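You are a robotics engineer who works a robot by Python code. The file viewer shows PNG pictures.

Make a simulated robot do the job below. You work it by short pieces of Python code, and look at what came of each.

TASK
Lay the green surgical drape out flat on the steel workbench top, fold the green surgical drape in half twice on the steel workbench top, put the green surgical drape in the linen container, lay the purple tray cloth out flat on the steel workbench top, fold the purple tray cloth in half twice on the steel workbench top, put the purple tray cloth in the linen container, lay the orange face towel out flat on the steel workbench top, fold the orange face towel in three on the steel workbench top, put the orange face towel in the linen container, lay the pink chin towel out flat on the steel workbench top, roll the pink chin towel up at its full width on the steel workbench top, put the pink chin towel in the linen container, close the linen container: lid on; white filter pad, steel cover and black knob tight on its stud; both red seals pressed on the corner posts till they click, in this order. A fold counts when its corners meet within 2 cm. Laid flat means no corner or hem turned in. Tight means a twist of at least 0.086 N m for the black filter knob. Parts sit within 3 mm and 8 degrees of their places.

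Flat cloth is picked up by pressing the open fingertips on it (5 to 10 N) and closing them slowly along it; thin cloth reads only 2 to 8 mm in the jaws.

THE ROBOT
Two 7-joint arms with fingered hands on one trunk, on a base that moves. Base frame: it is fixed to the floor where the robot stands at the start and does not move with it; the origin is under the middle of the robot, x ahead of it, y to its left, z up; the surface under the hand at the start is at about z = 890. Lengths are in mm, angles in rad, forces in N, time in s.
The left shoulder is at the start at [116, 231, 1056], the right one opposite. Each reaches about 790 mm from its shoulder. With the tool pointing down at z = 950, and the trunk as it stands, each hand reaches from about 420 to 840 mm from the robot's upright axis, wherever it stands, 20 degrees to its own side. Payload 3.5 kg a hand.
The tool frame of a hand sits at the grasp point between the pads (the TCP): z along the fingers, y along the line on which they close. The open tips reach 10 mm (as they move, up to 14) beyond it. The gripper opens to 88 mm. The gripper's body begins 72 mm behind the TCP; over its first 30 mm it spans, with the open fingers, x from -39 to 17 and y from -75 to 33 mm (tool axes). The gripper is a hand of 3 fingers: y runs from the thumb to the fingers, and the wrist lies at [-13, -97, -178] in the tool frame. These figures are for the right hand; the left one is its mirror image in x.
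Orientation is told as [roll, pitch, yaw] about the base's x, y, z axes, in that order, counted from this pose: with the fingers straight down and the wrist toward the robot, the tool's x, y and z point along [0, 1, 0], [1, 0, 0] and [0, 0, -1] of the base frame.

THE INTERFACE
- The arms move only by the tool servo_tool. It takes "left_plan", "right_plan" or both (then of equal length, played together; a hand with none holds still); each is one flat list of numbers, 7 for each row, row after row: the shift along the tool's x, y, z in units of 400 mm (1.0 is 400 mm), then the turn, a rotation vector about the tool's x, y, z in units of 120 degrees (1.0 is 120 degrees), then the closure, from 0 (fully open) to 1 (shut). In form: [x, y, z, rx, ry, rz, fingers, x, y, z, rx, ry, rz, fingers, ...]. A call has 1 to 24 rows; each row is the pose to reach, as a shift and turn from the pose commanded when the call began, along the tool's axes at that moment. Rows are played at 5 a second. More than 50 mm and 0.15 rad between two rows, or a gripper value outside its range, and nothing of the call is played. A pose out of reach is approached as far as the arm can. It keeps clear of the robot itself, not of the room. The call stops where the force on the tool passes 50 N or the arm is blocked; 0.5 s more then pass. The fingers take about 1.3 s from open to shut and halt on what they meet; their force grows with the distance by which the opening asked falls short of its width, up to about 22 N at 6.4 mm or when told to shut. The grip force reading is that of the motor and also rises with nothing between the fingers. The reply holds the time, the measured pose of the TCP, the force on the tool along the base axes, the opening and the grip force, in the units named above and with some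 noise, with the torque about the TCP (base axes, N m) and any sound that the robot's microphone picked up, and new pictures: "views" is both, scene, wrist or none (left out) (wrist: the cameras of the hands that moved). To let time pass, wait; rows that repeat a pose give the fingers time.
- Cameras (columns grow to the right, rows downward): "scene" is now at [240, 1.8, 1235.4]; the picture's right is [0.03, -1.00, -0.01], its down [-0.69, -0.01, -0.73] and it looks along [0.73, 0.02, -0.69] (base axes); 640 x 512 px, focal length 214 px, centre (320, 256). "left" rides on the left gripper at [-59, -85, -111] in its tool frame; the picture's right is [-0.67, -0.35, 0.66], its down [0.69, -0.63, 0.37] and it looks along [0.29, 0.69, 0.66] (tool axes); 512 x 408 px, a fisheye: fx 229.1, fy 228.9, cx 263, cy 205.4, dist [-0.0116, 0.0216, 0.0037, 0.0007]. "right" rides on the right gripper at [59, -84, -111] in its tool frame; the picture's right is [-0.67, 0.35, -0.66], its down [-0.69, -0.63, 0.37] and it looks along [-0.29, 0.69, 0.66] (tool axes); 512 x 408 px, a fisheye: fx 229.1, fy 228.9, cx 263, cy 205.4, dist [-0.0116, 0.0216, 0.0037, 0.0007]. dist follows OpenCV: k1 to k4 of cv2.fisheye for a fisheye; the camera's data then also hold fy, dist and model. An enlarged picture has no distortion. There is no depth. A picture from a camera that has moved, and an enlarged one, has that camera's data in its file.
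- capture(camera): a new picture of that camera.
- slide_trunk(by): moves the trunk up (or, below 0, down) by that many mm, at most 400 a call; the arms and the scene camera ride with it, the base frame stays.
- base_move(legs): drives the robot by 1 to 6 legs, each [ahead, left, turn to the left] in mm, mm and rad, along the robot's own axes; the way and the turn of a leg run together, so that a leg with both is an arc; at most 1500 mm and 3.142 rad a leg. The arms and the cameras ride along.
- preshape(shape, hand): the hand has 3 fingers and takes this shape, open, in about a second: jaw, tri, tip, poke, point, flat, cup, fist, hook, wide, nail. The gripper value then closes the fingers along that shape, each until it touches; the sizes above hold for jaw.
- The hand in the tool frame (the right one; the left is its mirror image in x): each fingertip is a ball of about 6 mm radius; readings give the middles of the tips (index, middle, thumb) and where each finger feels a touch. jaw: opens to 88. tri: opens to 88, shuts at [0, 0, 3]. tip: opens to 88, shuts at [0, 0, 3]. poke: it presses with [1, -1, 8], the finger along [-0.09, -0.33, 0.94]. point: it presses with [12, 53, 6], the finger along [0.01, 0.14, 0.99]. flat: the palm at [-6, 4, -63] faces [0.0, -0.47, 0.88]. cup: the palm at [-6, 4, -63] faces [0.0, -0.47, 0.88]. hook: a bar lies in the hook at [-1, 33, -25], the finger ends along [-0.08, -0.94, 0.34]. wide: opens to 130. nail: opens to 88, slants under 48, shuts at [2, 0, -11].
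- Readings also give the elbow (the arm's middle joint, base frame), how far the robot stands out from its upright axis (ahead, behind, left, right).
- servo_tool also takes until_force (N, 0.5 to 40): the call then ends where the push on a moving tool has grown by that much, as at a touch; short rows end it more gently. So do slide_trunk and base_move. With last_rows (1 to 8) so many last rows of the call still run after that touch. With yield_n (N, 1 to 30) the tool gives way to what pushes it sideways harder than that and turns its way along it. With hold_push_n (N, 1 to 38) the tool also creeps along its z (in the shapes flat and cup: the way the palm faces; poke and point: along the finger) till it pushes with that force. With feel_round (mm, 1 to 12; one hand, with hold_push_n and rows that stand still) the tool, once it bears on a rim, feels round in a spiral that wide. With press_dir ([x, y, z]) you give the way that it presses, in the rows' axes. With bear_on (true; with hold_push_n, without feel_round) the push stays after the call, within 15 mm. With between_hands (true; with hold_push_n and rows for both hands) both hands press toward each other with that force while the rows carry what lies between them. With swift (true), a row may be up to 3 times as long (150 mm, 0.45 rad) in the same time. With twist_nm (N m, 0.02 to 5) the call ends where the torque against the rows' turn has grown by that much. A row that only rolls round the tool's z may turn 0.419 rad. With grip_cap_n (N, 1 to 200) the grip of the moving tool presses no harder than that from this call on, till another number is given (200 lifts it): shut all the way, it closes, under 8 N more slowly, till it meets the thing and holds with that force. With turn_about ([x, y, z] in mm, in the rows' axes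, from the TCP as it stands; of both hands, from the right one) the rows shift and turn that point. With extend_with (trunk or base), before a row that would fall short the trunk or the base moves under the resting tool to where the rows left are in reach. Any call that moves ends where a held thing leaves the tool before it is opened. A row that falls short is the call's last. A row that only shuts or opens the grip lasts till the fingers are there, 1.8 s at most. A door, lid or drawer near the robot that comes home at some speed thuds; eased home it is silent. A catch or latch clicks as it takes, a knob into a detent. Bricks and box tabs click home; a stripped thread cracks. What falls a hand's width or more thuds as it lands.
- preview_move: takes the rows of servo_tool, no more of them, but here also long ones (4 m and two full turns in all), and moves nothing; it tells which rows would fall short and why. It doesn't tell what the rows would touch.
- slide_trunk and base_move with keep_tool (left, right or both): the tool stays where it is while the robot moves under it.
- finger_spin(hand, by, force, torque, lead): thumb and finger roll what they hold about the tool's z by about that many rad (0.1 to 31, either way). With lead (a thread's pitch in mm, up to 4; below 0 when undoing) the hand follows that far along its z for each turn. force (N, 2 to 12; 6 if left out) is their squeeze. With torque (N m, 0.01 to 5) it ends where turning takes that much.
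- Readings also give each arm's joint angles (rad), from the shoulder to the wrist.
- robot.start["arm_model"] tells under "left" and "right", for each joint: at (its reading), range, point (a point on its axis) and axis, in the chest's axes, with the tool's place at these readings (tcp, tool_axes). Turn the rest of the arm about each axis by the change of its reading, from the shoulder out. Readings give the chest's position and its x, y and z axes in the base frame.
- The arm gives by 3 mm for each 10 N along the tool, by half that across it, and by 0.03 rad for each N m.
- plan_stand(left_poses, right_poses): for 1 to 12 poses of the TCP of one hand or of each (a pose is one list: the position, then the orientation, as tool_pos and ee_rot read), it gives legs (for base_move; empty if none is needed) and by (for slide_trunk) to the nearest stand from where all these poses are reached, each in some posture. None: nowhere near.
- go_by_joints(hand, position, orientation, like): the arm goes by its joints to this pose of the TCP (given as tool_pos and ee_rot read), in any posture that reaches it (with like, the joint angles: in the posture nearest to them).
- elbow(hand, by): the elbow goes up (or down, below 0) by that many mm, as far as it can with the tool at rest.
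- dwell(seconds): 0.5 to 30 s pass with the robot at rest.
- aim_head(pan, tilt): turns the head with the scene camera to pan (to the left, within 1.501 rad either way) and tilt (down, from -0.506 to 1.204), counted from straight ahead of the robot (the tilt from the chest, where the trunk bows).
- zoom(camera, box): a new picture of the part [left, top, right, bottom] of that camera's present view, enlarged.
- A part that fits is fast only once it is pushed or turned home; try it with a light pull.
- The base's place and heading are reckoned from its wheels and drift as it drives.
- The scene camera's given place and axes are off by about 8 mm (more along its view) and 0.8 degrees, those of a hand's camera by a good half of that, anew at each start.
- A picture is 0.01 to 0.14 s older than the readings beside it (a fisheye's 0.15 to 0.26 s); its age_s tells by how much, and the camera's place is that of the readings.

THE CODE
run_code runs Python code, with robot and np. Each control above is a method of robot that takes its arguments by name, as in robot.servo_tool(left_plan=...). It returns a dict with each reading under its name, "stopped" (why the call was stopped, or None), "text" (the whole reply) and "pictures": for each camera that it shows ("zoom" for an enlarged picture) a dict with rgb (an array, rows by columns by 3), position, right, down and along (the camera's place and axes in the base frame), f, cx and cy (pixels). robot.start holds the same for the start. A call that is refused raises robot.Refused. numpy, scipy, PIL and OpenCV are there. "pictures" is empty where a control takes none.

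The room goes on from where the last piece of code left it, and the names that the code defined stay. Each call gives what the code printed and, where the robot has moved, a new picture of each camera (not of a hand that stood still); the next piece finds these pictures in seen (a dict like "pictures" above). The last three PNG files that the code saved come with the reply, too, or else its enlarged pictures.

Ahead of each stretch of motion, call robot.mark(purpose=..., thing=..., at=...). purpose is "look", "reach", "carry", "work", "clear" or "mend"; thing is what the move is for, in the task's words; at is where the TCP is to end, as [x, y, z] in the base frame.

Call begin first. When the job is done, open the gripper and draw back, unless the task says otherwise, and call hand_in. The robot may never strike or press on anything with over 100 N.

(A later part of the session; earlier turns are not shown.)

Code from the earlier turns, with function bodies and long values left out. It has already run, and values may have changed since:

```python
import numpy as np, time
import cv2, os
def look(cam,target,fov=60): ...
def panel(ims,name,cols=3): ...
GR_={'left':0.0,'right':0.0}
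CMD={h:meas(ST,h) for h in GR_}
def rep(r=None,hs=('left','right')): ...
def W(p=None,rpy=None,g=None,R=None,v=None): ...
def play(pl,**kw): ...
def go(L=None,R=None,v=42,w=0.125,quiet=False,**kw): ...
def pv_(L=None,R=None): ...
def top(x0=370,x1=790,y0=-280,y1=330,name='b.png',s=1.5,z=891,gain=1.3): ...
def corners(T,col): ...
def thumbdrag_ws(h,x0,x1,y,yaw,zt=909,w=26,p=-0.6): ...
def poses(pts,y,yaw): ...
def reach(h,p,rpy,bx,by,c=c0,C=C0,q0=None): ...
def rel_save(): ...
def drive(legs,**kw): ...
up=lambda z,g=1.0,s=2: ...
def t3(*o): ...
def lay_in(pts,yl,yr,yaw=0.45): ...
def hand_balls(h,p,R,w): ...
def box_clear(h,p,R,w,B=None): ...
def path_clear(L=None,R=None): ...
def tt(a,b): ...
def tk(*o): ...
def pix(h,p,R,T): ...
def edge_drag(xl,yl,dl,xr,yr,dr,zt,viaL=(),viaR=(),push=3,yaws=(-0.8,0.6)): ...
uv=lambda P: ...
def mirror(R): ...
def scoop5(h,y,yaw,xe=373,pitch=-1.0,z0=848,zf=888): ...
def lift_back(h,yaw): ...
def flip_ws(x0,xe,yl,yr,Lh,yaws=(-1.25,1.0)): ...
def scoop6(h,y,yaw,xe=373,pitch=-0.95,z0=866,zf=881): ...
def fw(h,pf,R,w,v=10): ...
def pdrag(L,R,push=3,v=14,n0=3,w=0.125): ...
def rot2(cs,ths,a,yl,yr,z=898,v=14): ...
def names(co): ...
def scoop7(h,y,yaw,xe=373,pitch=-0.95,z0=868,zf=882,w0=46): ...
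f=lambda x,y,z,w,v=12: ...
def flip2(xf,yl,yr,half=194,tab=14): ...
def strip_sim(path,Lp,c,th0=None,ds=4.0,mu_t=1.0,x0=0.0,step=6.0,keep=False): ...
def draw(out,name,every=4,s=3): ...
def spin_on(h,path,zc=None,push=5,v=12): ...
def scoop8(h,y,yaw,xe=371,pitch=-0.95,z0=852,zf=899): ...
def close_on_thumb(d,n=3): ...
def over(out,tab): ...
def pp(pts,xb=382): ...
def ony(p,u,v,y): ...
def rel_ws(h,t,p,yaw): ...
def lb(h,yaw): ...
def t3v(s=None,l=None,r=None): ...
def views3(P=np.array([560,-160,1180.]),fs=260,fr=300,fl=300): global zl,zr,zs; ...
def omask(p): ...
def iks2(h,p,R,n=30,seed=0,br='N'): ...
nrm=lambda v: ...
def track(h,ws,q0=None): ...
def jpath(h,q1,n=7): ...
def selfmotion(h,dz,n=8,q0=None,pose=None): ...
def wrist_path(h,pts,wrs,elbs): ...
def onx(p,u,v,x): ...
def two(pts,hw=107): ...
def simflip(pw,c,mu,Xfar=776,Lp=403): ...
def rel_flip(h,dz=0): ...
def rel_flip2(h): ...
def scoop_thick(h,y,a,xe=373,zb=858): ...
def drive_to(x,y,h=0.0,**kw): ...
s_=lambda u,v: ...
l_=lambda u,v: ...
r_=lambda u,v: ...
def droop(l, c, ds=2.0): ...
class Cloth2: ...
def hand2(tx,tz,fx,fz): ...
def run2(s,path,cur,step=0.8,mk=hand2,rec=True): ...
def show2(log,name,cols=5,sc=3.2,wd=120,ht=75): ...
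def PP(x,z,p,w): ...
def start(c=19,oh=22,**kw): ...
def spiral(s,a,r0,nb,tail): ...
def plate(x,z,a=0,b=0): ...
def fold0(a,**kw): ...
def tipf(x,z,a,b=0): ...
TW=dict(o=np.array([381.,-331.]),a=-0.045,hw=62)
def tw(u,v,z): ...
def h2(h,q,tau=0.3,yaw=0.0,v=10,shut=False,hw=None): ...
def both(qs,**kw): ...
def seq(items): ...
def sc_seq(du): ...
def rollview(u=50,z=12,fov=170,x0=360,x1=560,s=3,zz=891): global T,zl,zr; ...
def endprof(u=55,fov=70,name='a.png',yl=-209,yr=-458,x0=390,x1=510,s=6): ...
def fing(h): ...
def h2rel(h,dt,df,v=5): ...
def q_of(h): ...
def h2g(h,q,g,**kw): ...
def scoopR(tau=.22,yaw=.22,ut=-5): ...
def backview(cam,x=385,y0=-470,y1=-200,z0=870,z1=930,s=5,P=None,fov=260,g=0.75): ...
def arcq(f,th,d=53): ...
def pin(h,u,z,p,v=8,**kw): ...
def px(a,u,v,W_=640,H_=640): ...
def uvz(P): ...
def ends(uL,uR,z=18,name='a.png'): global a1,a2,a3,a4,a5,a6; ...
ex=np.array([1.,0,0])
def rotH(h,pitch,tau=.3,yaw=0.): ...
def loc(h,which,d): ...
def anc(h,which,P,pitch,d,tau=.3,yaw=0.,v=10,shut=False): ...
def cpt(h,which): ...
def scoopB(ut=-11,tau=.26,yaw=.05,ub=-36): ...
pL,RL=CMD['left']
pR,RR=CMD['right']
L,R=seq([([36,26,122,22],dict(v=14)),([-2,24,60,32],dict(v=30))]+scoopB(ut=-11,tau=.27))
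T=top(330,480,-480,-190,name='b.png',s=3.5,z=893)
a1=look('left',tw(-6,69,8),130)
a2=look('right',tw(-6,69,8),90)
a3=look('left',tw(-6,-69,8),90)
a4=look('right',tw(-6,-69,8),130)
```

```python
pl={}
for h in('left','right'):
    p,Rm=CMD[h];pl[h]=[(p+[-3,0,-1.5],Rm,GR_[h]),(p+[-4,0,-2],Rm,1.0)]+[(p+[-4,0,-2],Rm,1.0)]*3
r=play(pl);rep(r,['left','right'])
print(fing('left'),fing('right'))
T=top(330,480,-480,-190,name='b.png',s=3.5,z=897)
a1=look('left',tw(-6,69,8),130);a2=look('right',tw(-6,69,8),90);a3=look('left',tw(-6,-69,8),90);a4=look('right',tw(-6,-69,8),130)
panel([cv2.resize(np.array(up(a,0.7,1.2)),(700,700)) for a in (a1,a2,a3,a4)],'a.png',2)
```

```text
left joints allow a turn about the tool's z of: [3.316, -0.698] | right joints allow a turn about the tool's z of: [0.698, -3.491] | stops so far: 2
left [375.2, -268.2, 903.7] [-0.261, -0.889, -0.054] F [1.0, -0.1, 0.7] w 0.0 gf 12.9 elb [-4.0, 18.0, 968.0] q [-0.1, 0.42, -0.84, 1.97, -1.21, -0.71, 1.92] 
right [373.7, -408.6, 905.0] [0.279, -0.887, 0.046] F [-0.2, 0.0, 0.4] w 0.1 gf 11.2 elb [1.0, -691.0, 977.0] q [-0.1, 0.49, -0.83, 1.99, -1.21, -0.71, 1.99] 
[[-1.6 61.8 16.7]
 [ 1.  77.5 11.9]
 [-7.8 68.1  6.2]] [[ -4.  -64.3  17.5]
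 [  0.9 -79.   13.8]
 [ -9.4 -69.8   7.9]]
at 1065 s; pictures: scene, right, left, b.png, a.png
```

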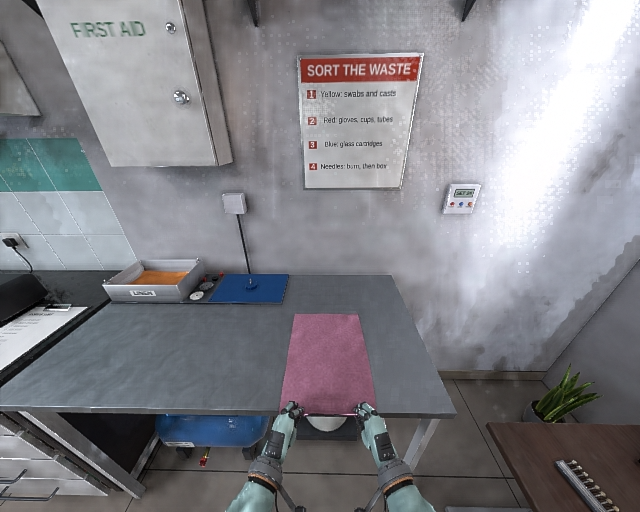

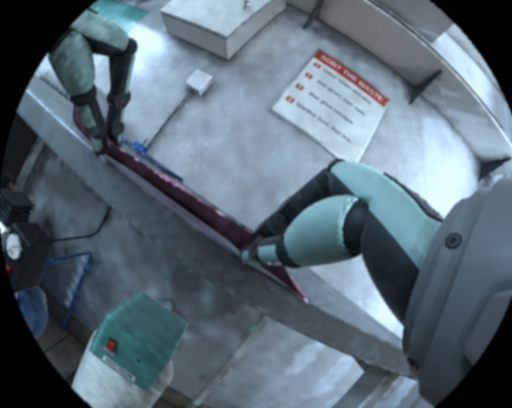

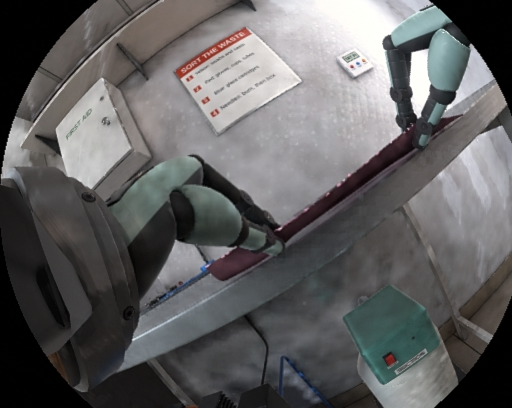

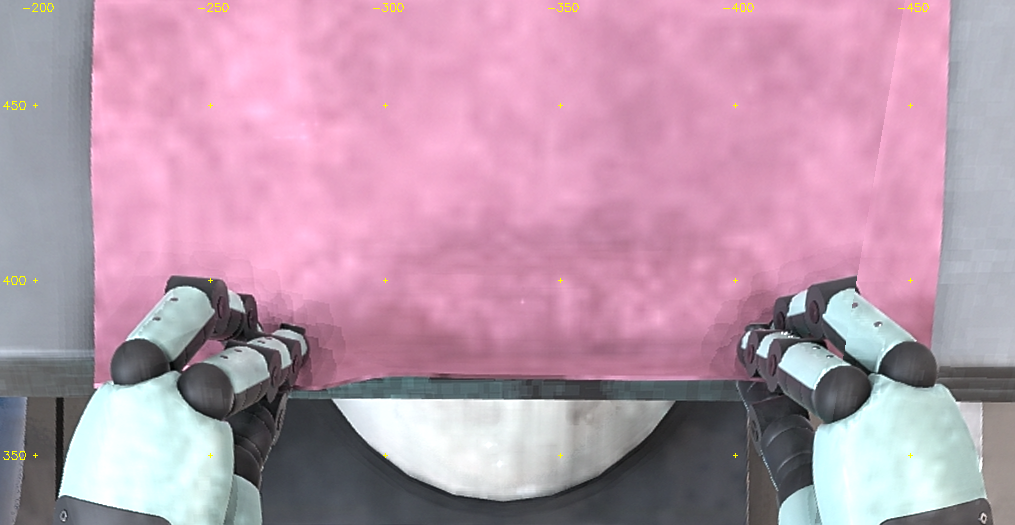

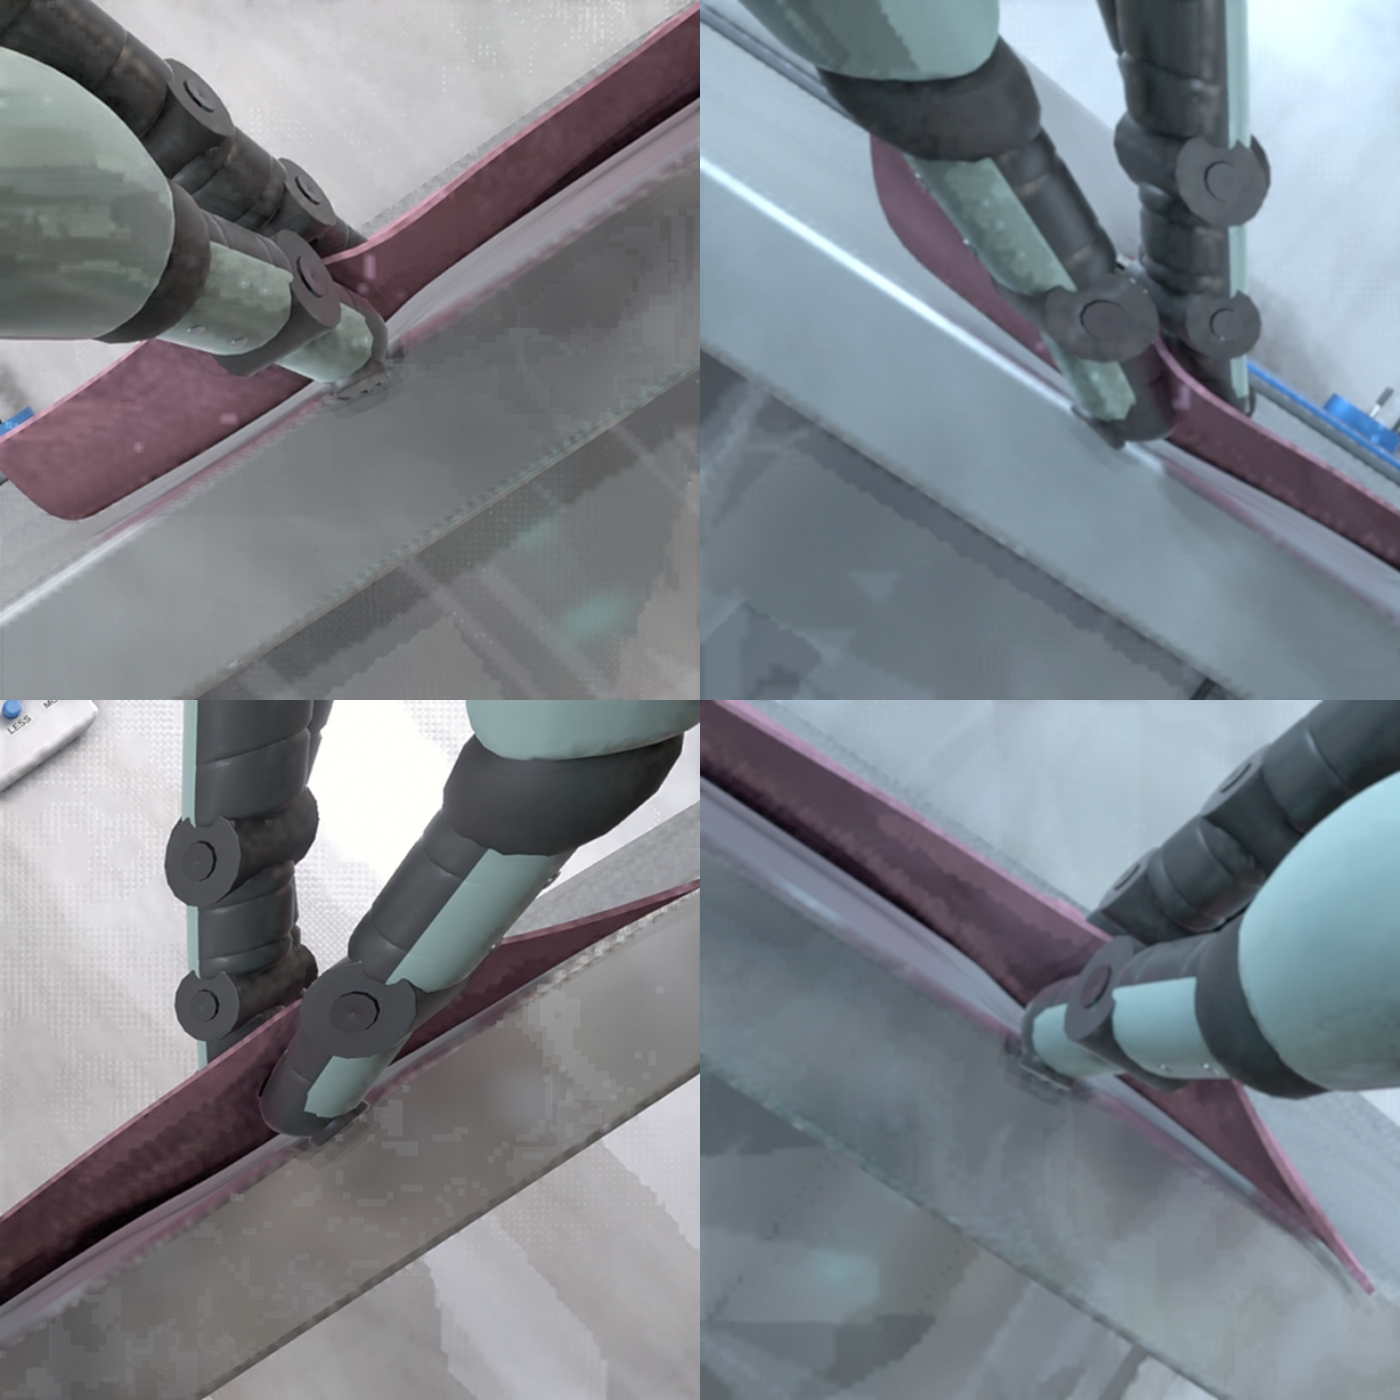

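```python
L=[pin('left',u,z,p,tau=.26,yaw=y_) for u,z,p,y_ in((4,20,-.45,.03),(14,25,0.05,0),(24,23,.55,0))]
R=[pin('right',u,z,p,tau=t_,yaw=y_) for u,z,p,y_,t_ in((4,21,-.45,.03,.22),(14,26,0.05,0,.17),(24,23,.55,0,.17))]
print(pv_(L,R))
r=go(L,R)
print(fing('left'),fing('right'))
ends(18,18,z=15)
T=top(350,500,-490,-190,name='b.png',s=3.5,z=903)
```

```text
(True, 13, 'every row is in reach')
left joints allow a turn about the tool's z of: [2.443, -1.571] | right joints allow a turn about the tool's z of: [1.571, -2.269] | stops so far: 2
left [407.4, -266.7, 912.6] [-0.257, 0.547, 0.0] F [-0.1, -0.6, 0.0] w 0.0 gf 12.8 elb [196.0, -52.0, 999.0] q [0.53, 0.22, -0.43, 1.75, 1.39, -2.31, 1.71] 
right [407.0, -406.0, 913.6] [0.171, 0.548, -0.001] F [-0.9, 0.6, -0.4] w 0.1 gf 13.1 elb [202.0, -612.0, 1005.0] q [0.55, 0.24, -0.44, 1.75, 1.43, -2.4, 1.72] 
[[27.9 65.9 19.1]
 [24.5 79.4 16.9]
 [21.4 70.2 23.3]] [[ 27.  -66.3  20.8]
 [ 26.  -72.7  17. ]
 [ 20.3 -66.9  23.9]]
at 1068 s; pictures: scene, right, left, a.png, b.png
```

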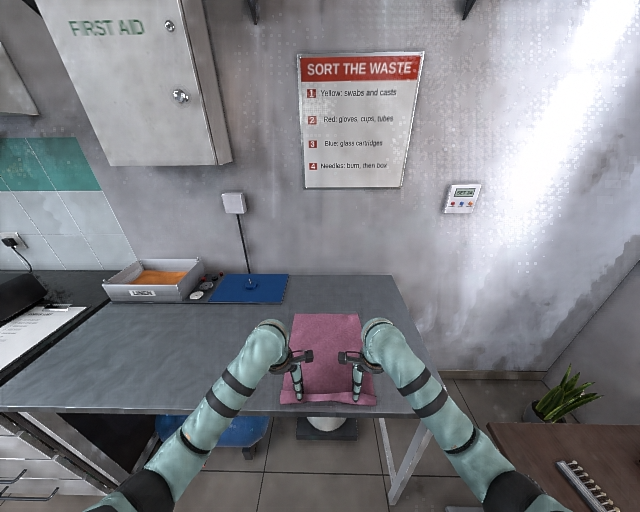

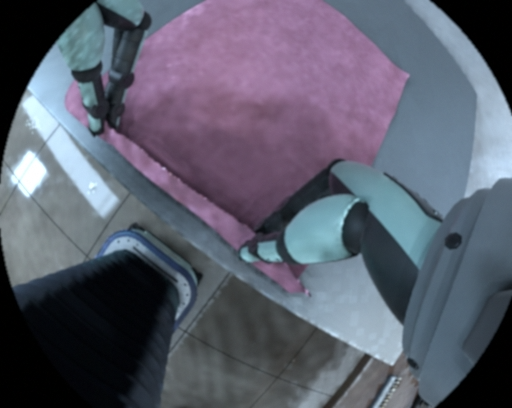

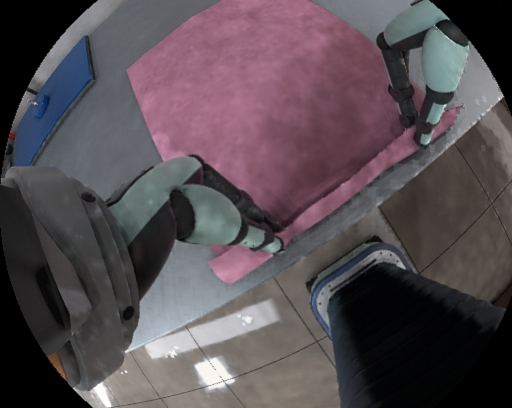

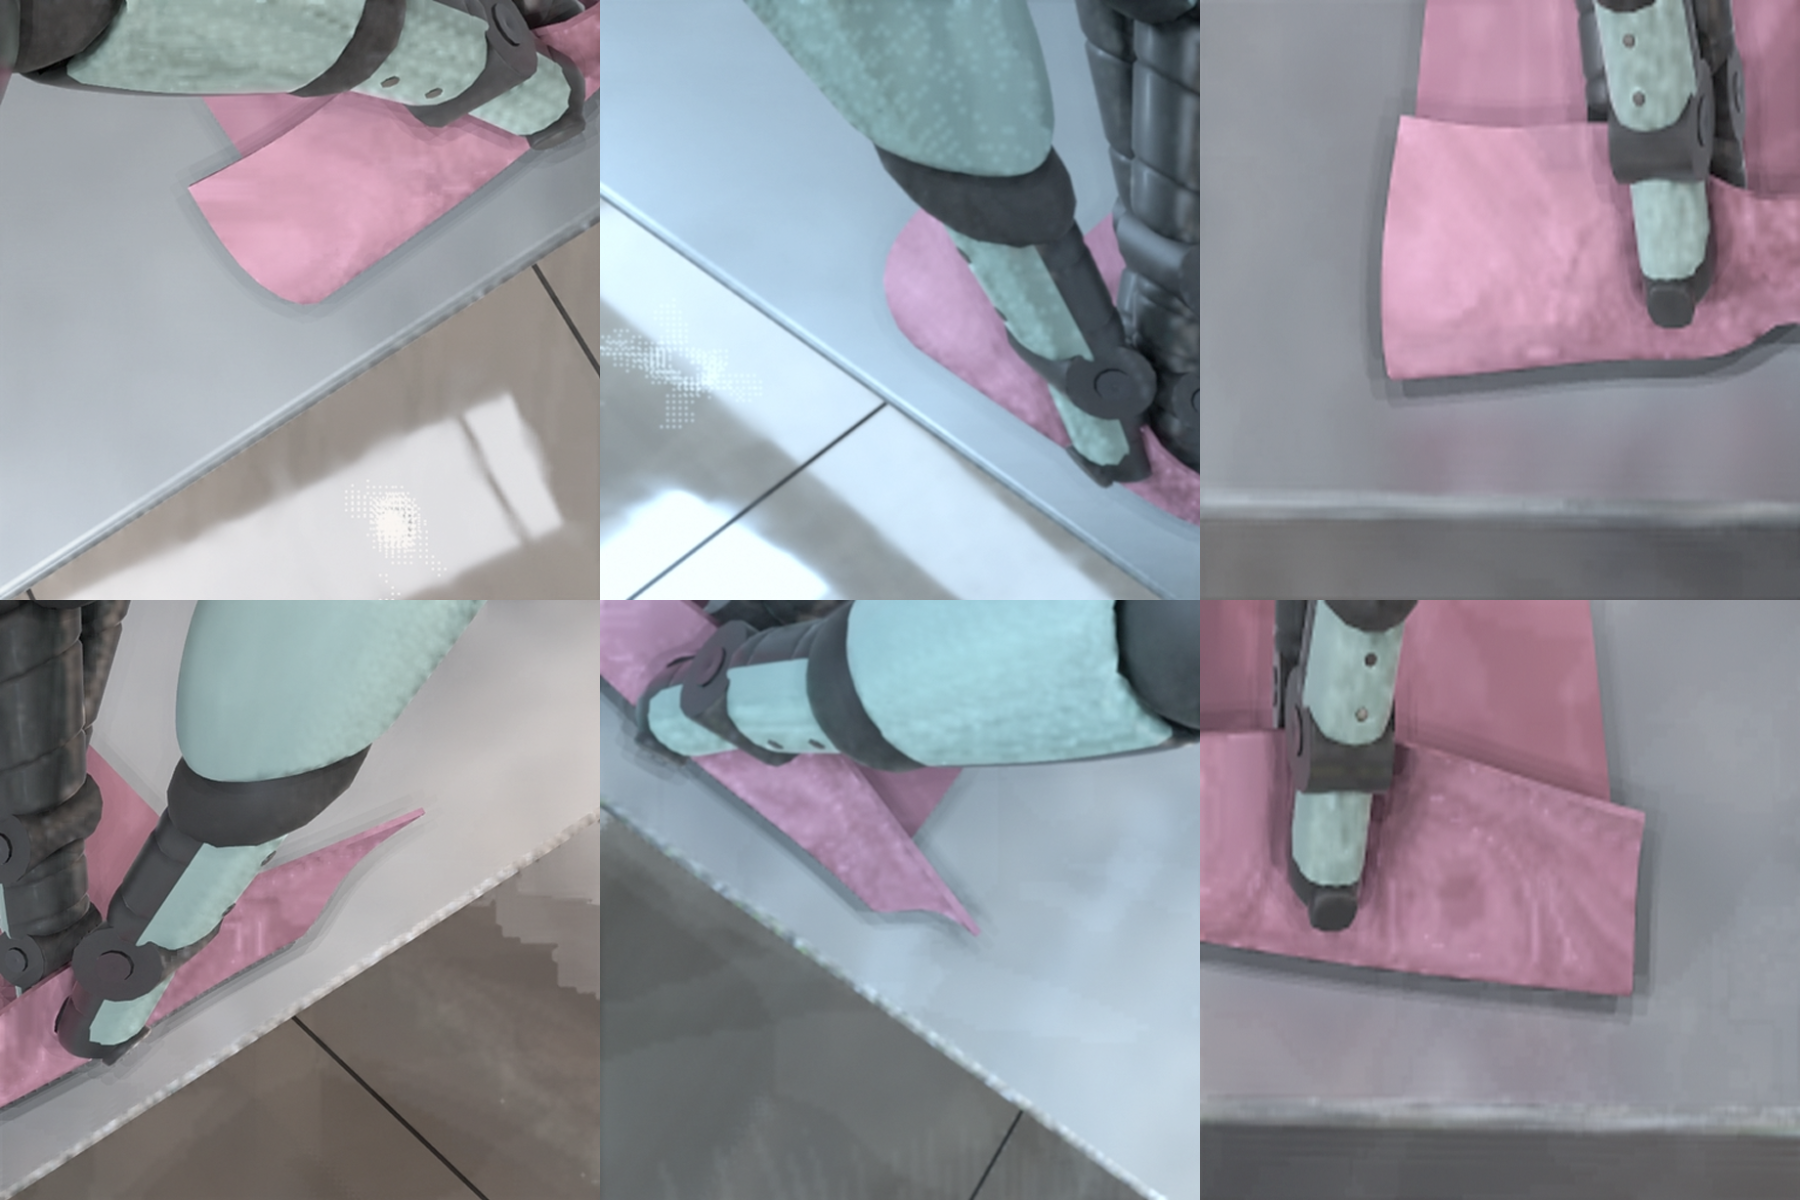

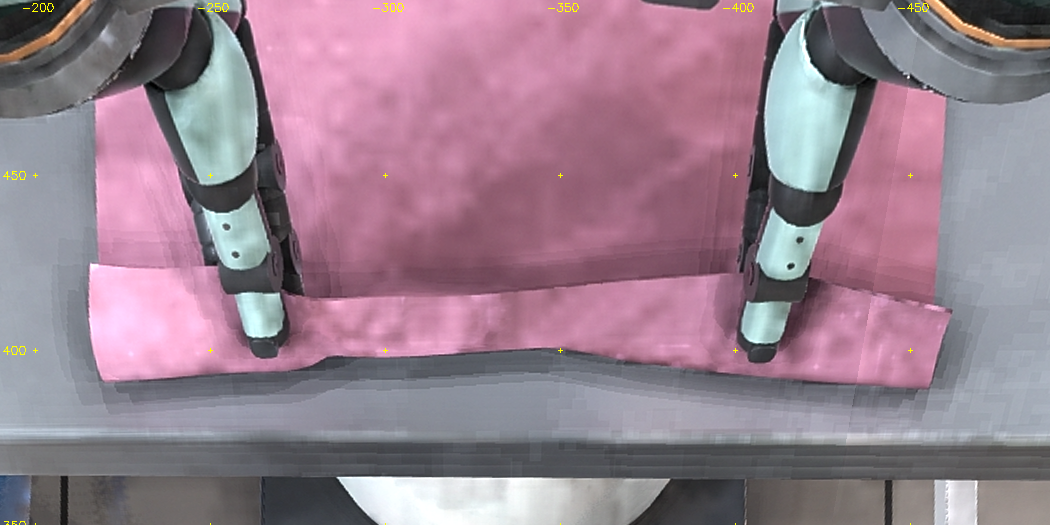

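```python
L=[pin('left',31,20,.66,tau=.26,v=5)]
R=[pin('right',32,20,.66,tau=.25,yaw=.22,v=5)]
r=go(L,R)
print(fing('left'),fing('right'))
ends(22,22,z=15)
T=top(350,500,-490,-190,name='b.png',s=3.5,z=903)
```

```text
left joints allow a turn about the tool's z of: [2.094, -1.396] | right joints allow a turn about the tool's z of: [1.571, -1.92] | stops so far: 2
left [415.8, -267.8, 910.4] [-0.257, 0.662, 0.006] F [0.0, -0.5, 0.8] w 0.0 gf 13.0 elb [222.0, -45.0, 1018.0] q [0.61, 0.25, -0.46, 1.62, 1.52, -2.31, 1.75] 
right [415.2, -406.3, 911.3] [0.255, 0.658, 0.221] F [-0.7, 1.0, 0.0] w 0.1 gf 13.4 elb [220.0, -608.0, 1019.0] q [0.62, 0.23, -0.4, 1.58, 1.58, -2.4, 1.54] 
[[35.8 64.8 16.8]
 [32.  78.3 15. ]
 [29.8 69.  21.7]] [[ 34.3 -66.3  18.6]
 [ 34.  -72.5  14.5]
 [ 28.3 -68.2  22.3]]
at 1070 s; pictures: scene, right, left, a.png, b.png
```

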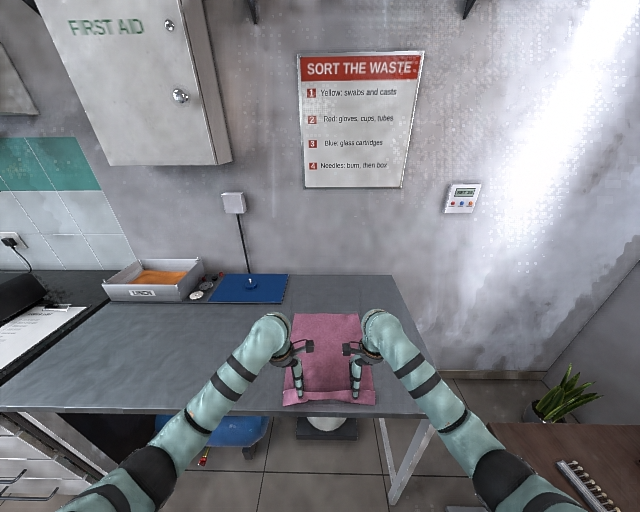

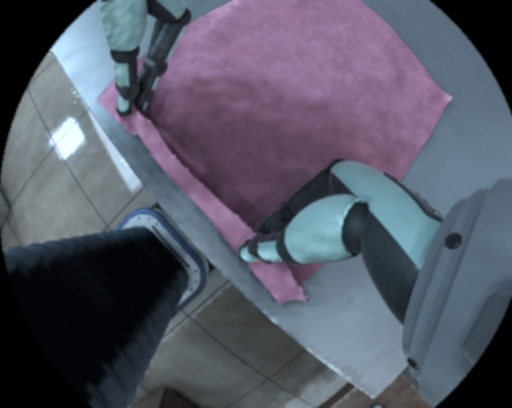

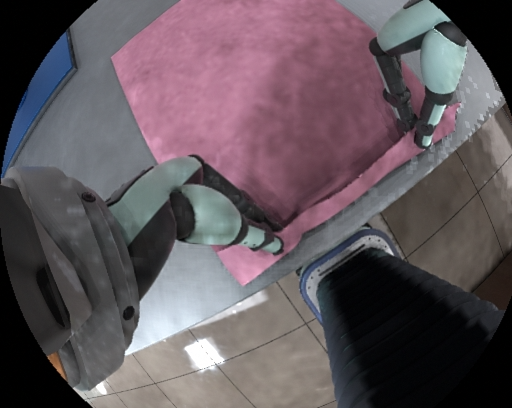

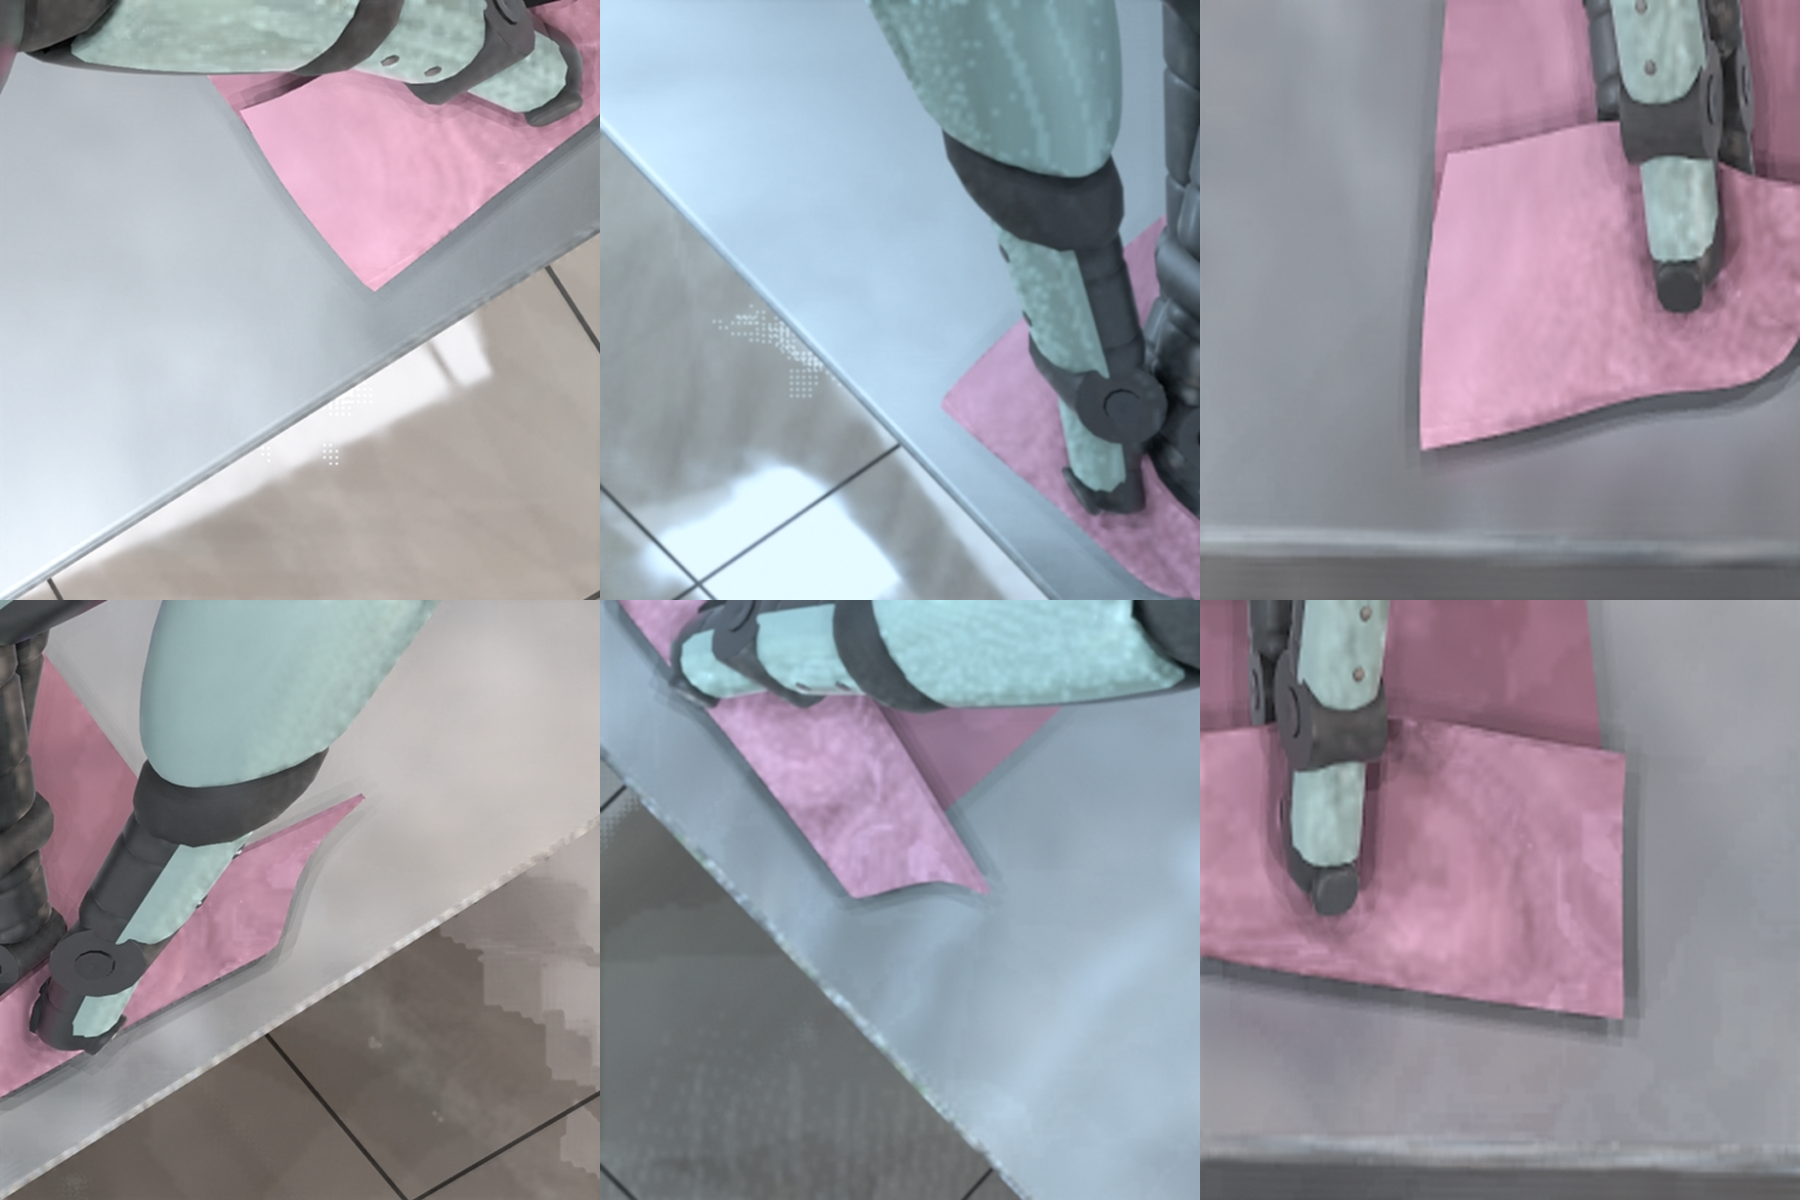

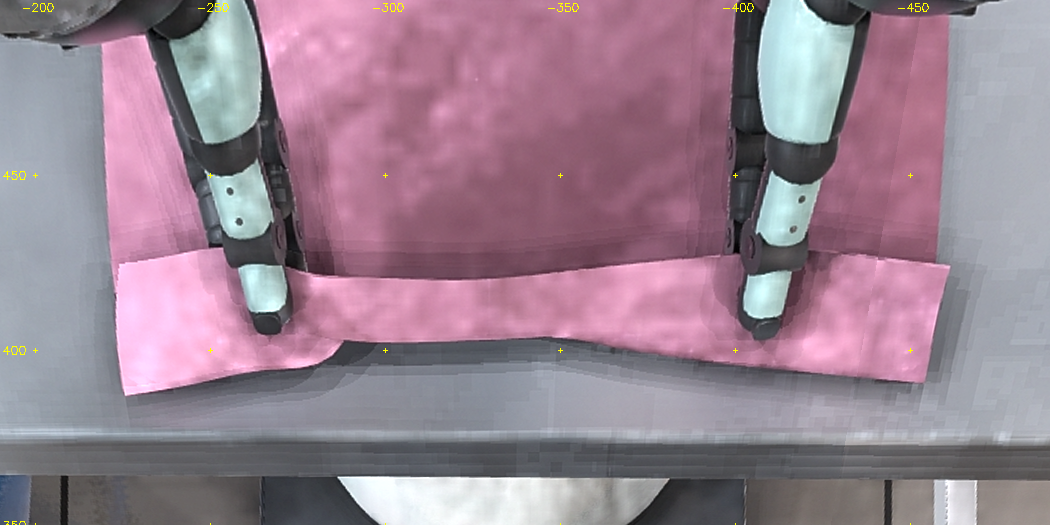

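```python
L=[h2('left',q,v=v_,tau=.26) for q,v_ in (([31,21,47,15.5],5),([37,17,60,16],6),([39,15.5,64,17],5))]
R=[h2('right',q,v=v_,tau=.25,yaw=y_) for q,v_,y_ in (([31,21.5,47,15.5],5,.18),([38,17,61,16],6,.08),([41,14,66,16.5],5,0))]
r=go(L,R)
print(fing('left'),fing('right'))
ends(26,26,z=12)
T=top(350,500,-490,-190,name='b.png',s=3.5,z=898)
```

```text
left joints allow a turn about the tool's z of: [5.236, -0.698] | right joints allow a turn about the tool's z of: [0.524, -5.236] | stops so far: 2
left [433.5, -268.1, 907.0] [-0.258, -0.059, 0.0] F [-1.0, -0.2, -0.1] w 12.4 gf 0.1 elb [144.0, -4.0, 985.0] q [0.35, 0.36, -0.64, 2.0, 0.58, -1.59, 1.42] 
right [434.7, -406.7, 906.5] [0.256, -0.098, 0.001] F [-0.3, 0.0, -0.3] w 11.1 gf 0.1 elb [111.0, -635.0, 970.0] q [0.24, 0.28, -0.52, 2.02, 0.51, -1.54, 1.22] 
[[63.9 63.4 16.8]
 [65.  77.4 13.4]
 [40.2 68.5 13.5]] [[ 66.2 -62.3  16. ]
 [ 66.6 -77.7  12.5]
 [ 41.5 -68.8  14.3]]
at 1072 s; pictures: scene, right, left, a.png, b.png
```

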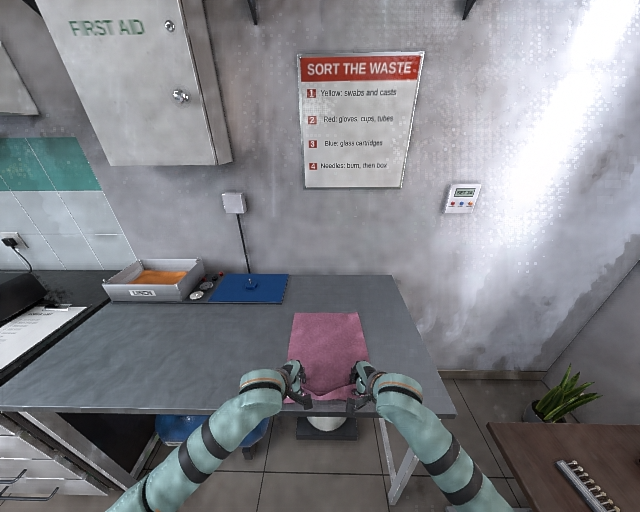

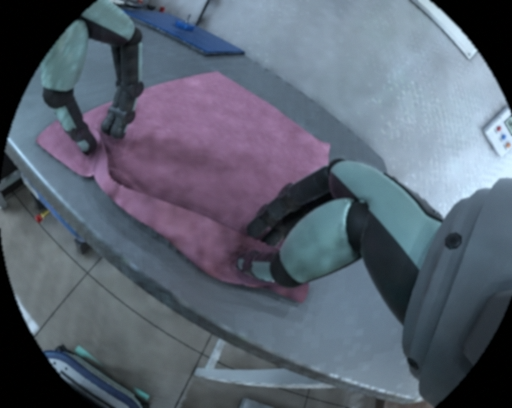

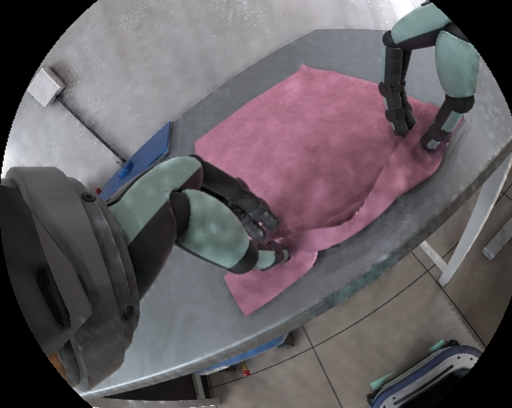

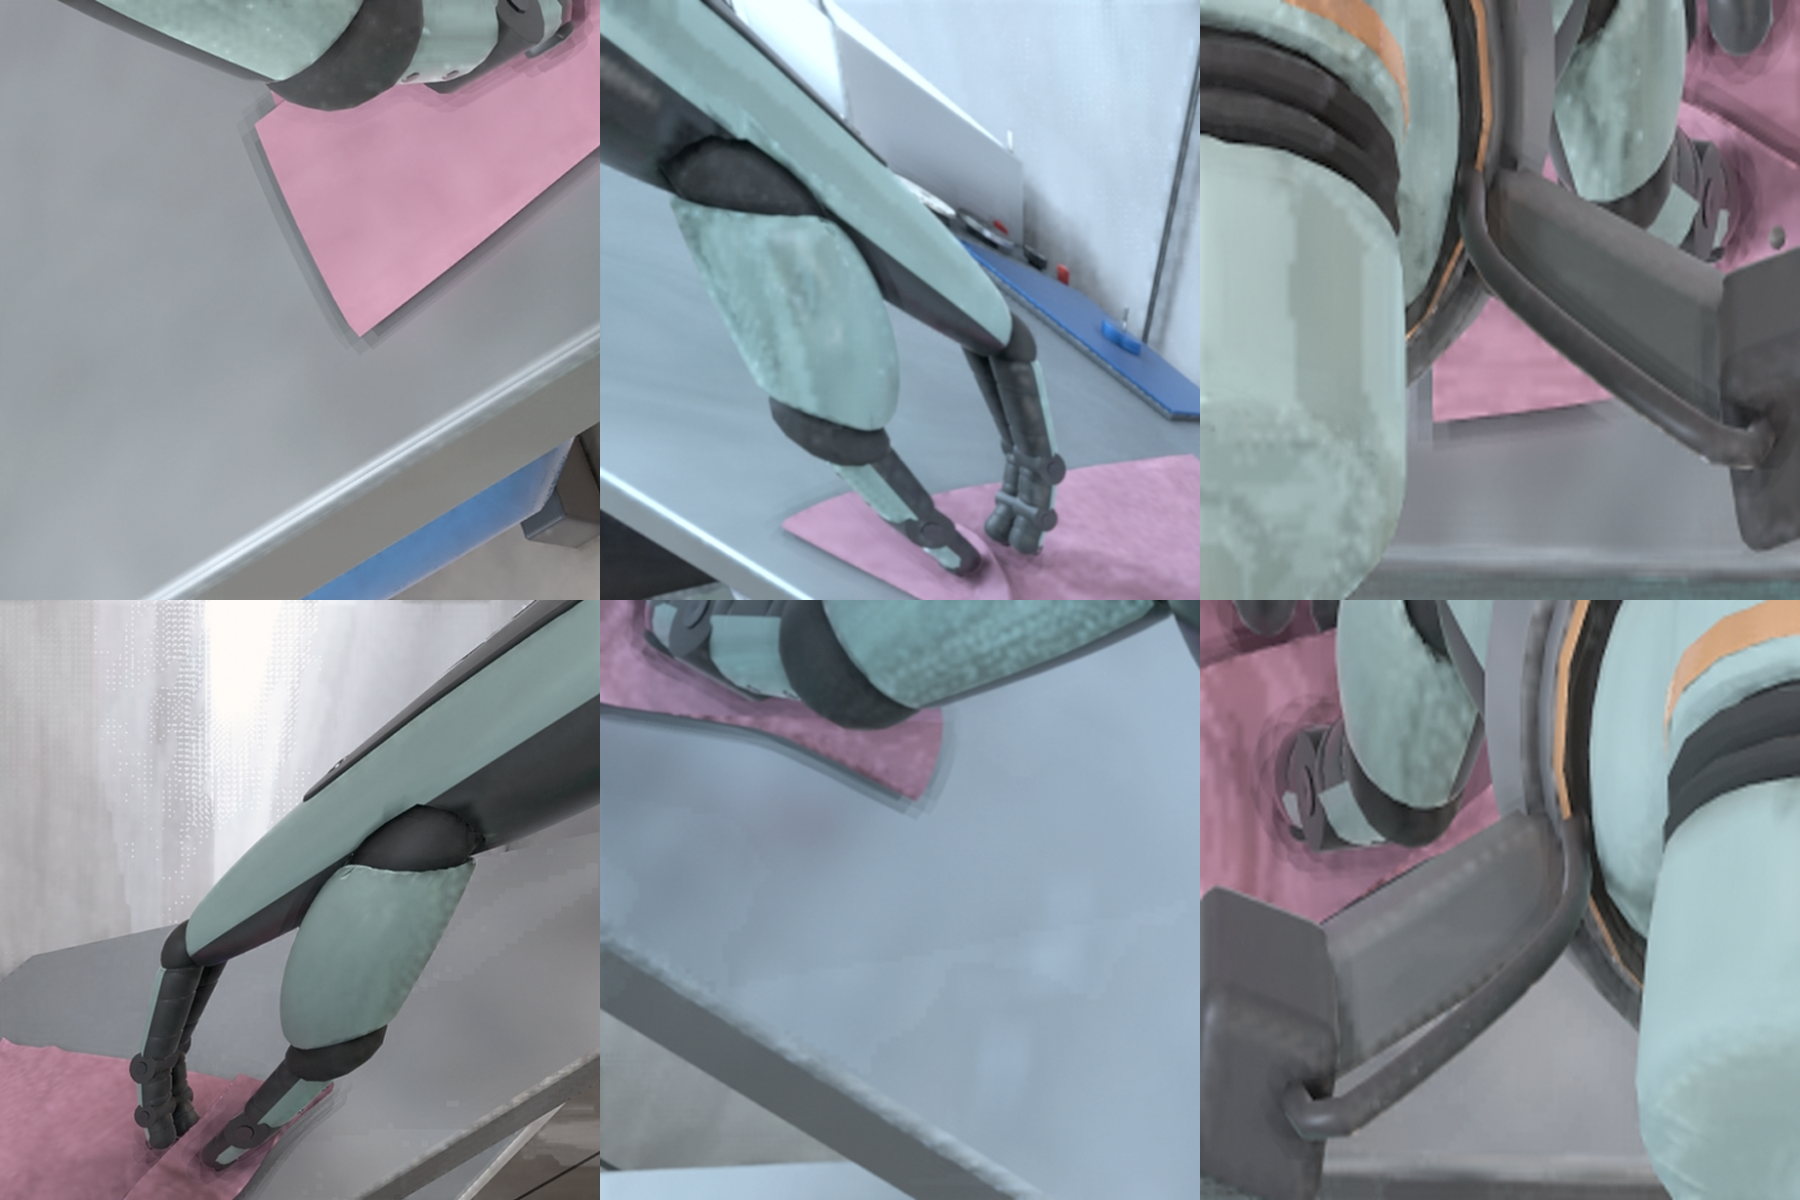

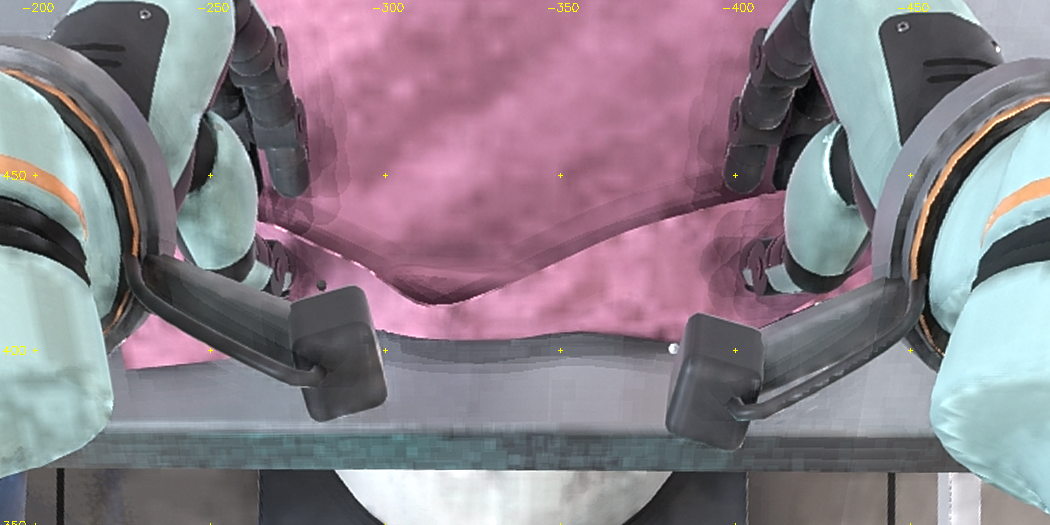

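```python
zl=look('left',tw(35,10,10),200);zr=look('right',tw(35,-10,10),200)
panel([up(zl,0.75,1.8),up(zr,0.75,1.8)],'a.png',2)
T=top(370,740,-490,-190,name='b.png',s=2.5,z=891)
a2=look('right',tw(35,70,10),90);a3=look('left',tw(40,-85,12),80)
panel([cv2.resize(np.array(up(a,0.7,1.2)),(800,800)) for a in (a2,a3)],'c.png',2)
```

```text
at 1072 s; pictures: a.png, b.png, c.png
```

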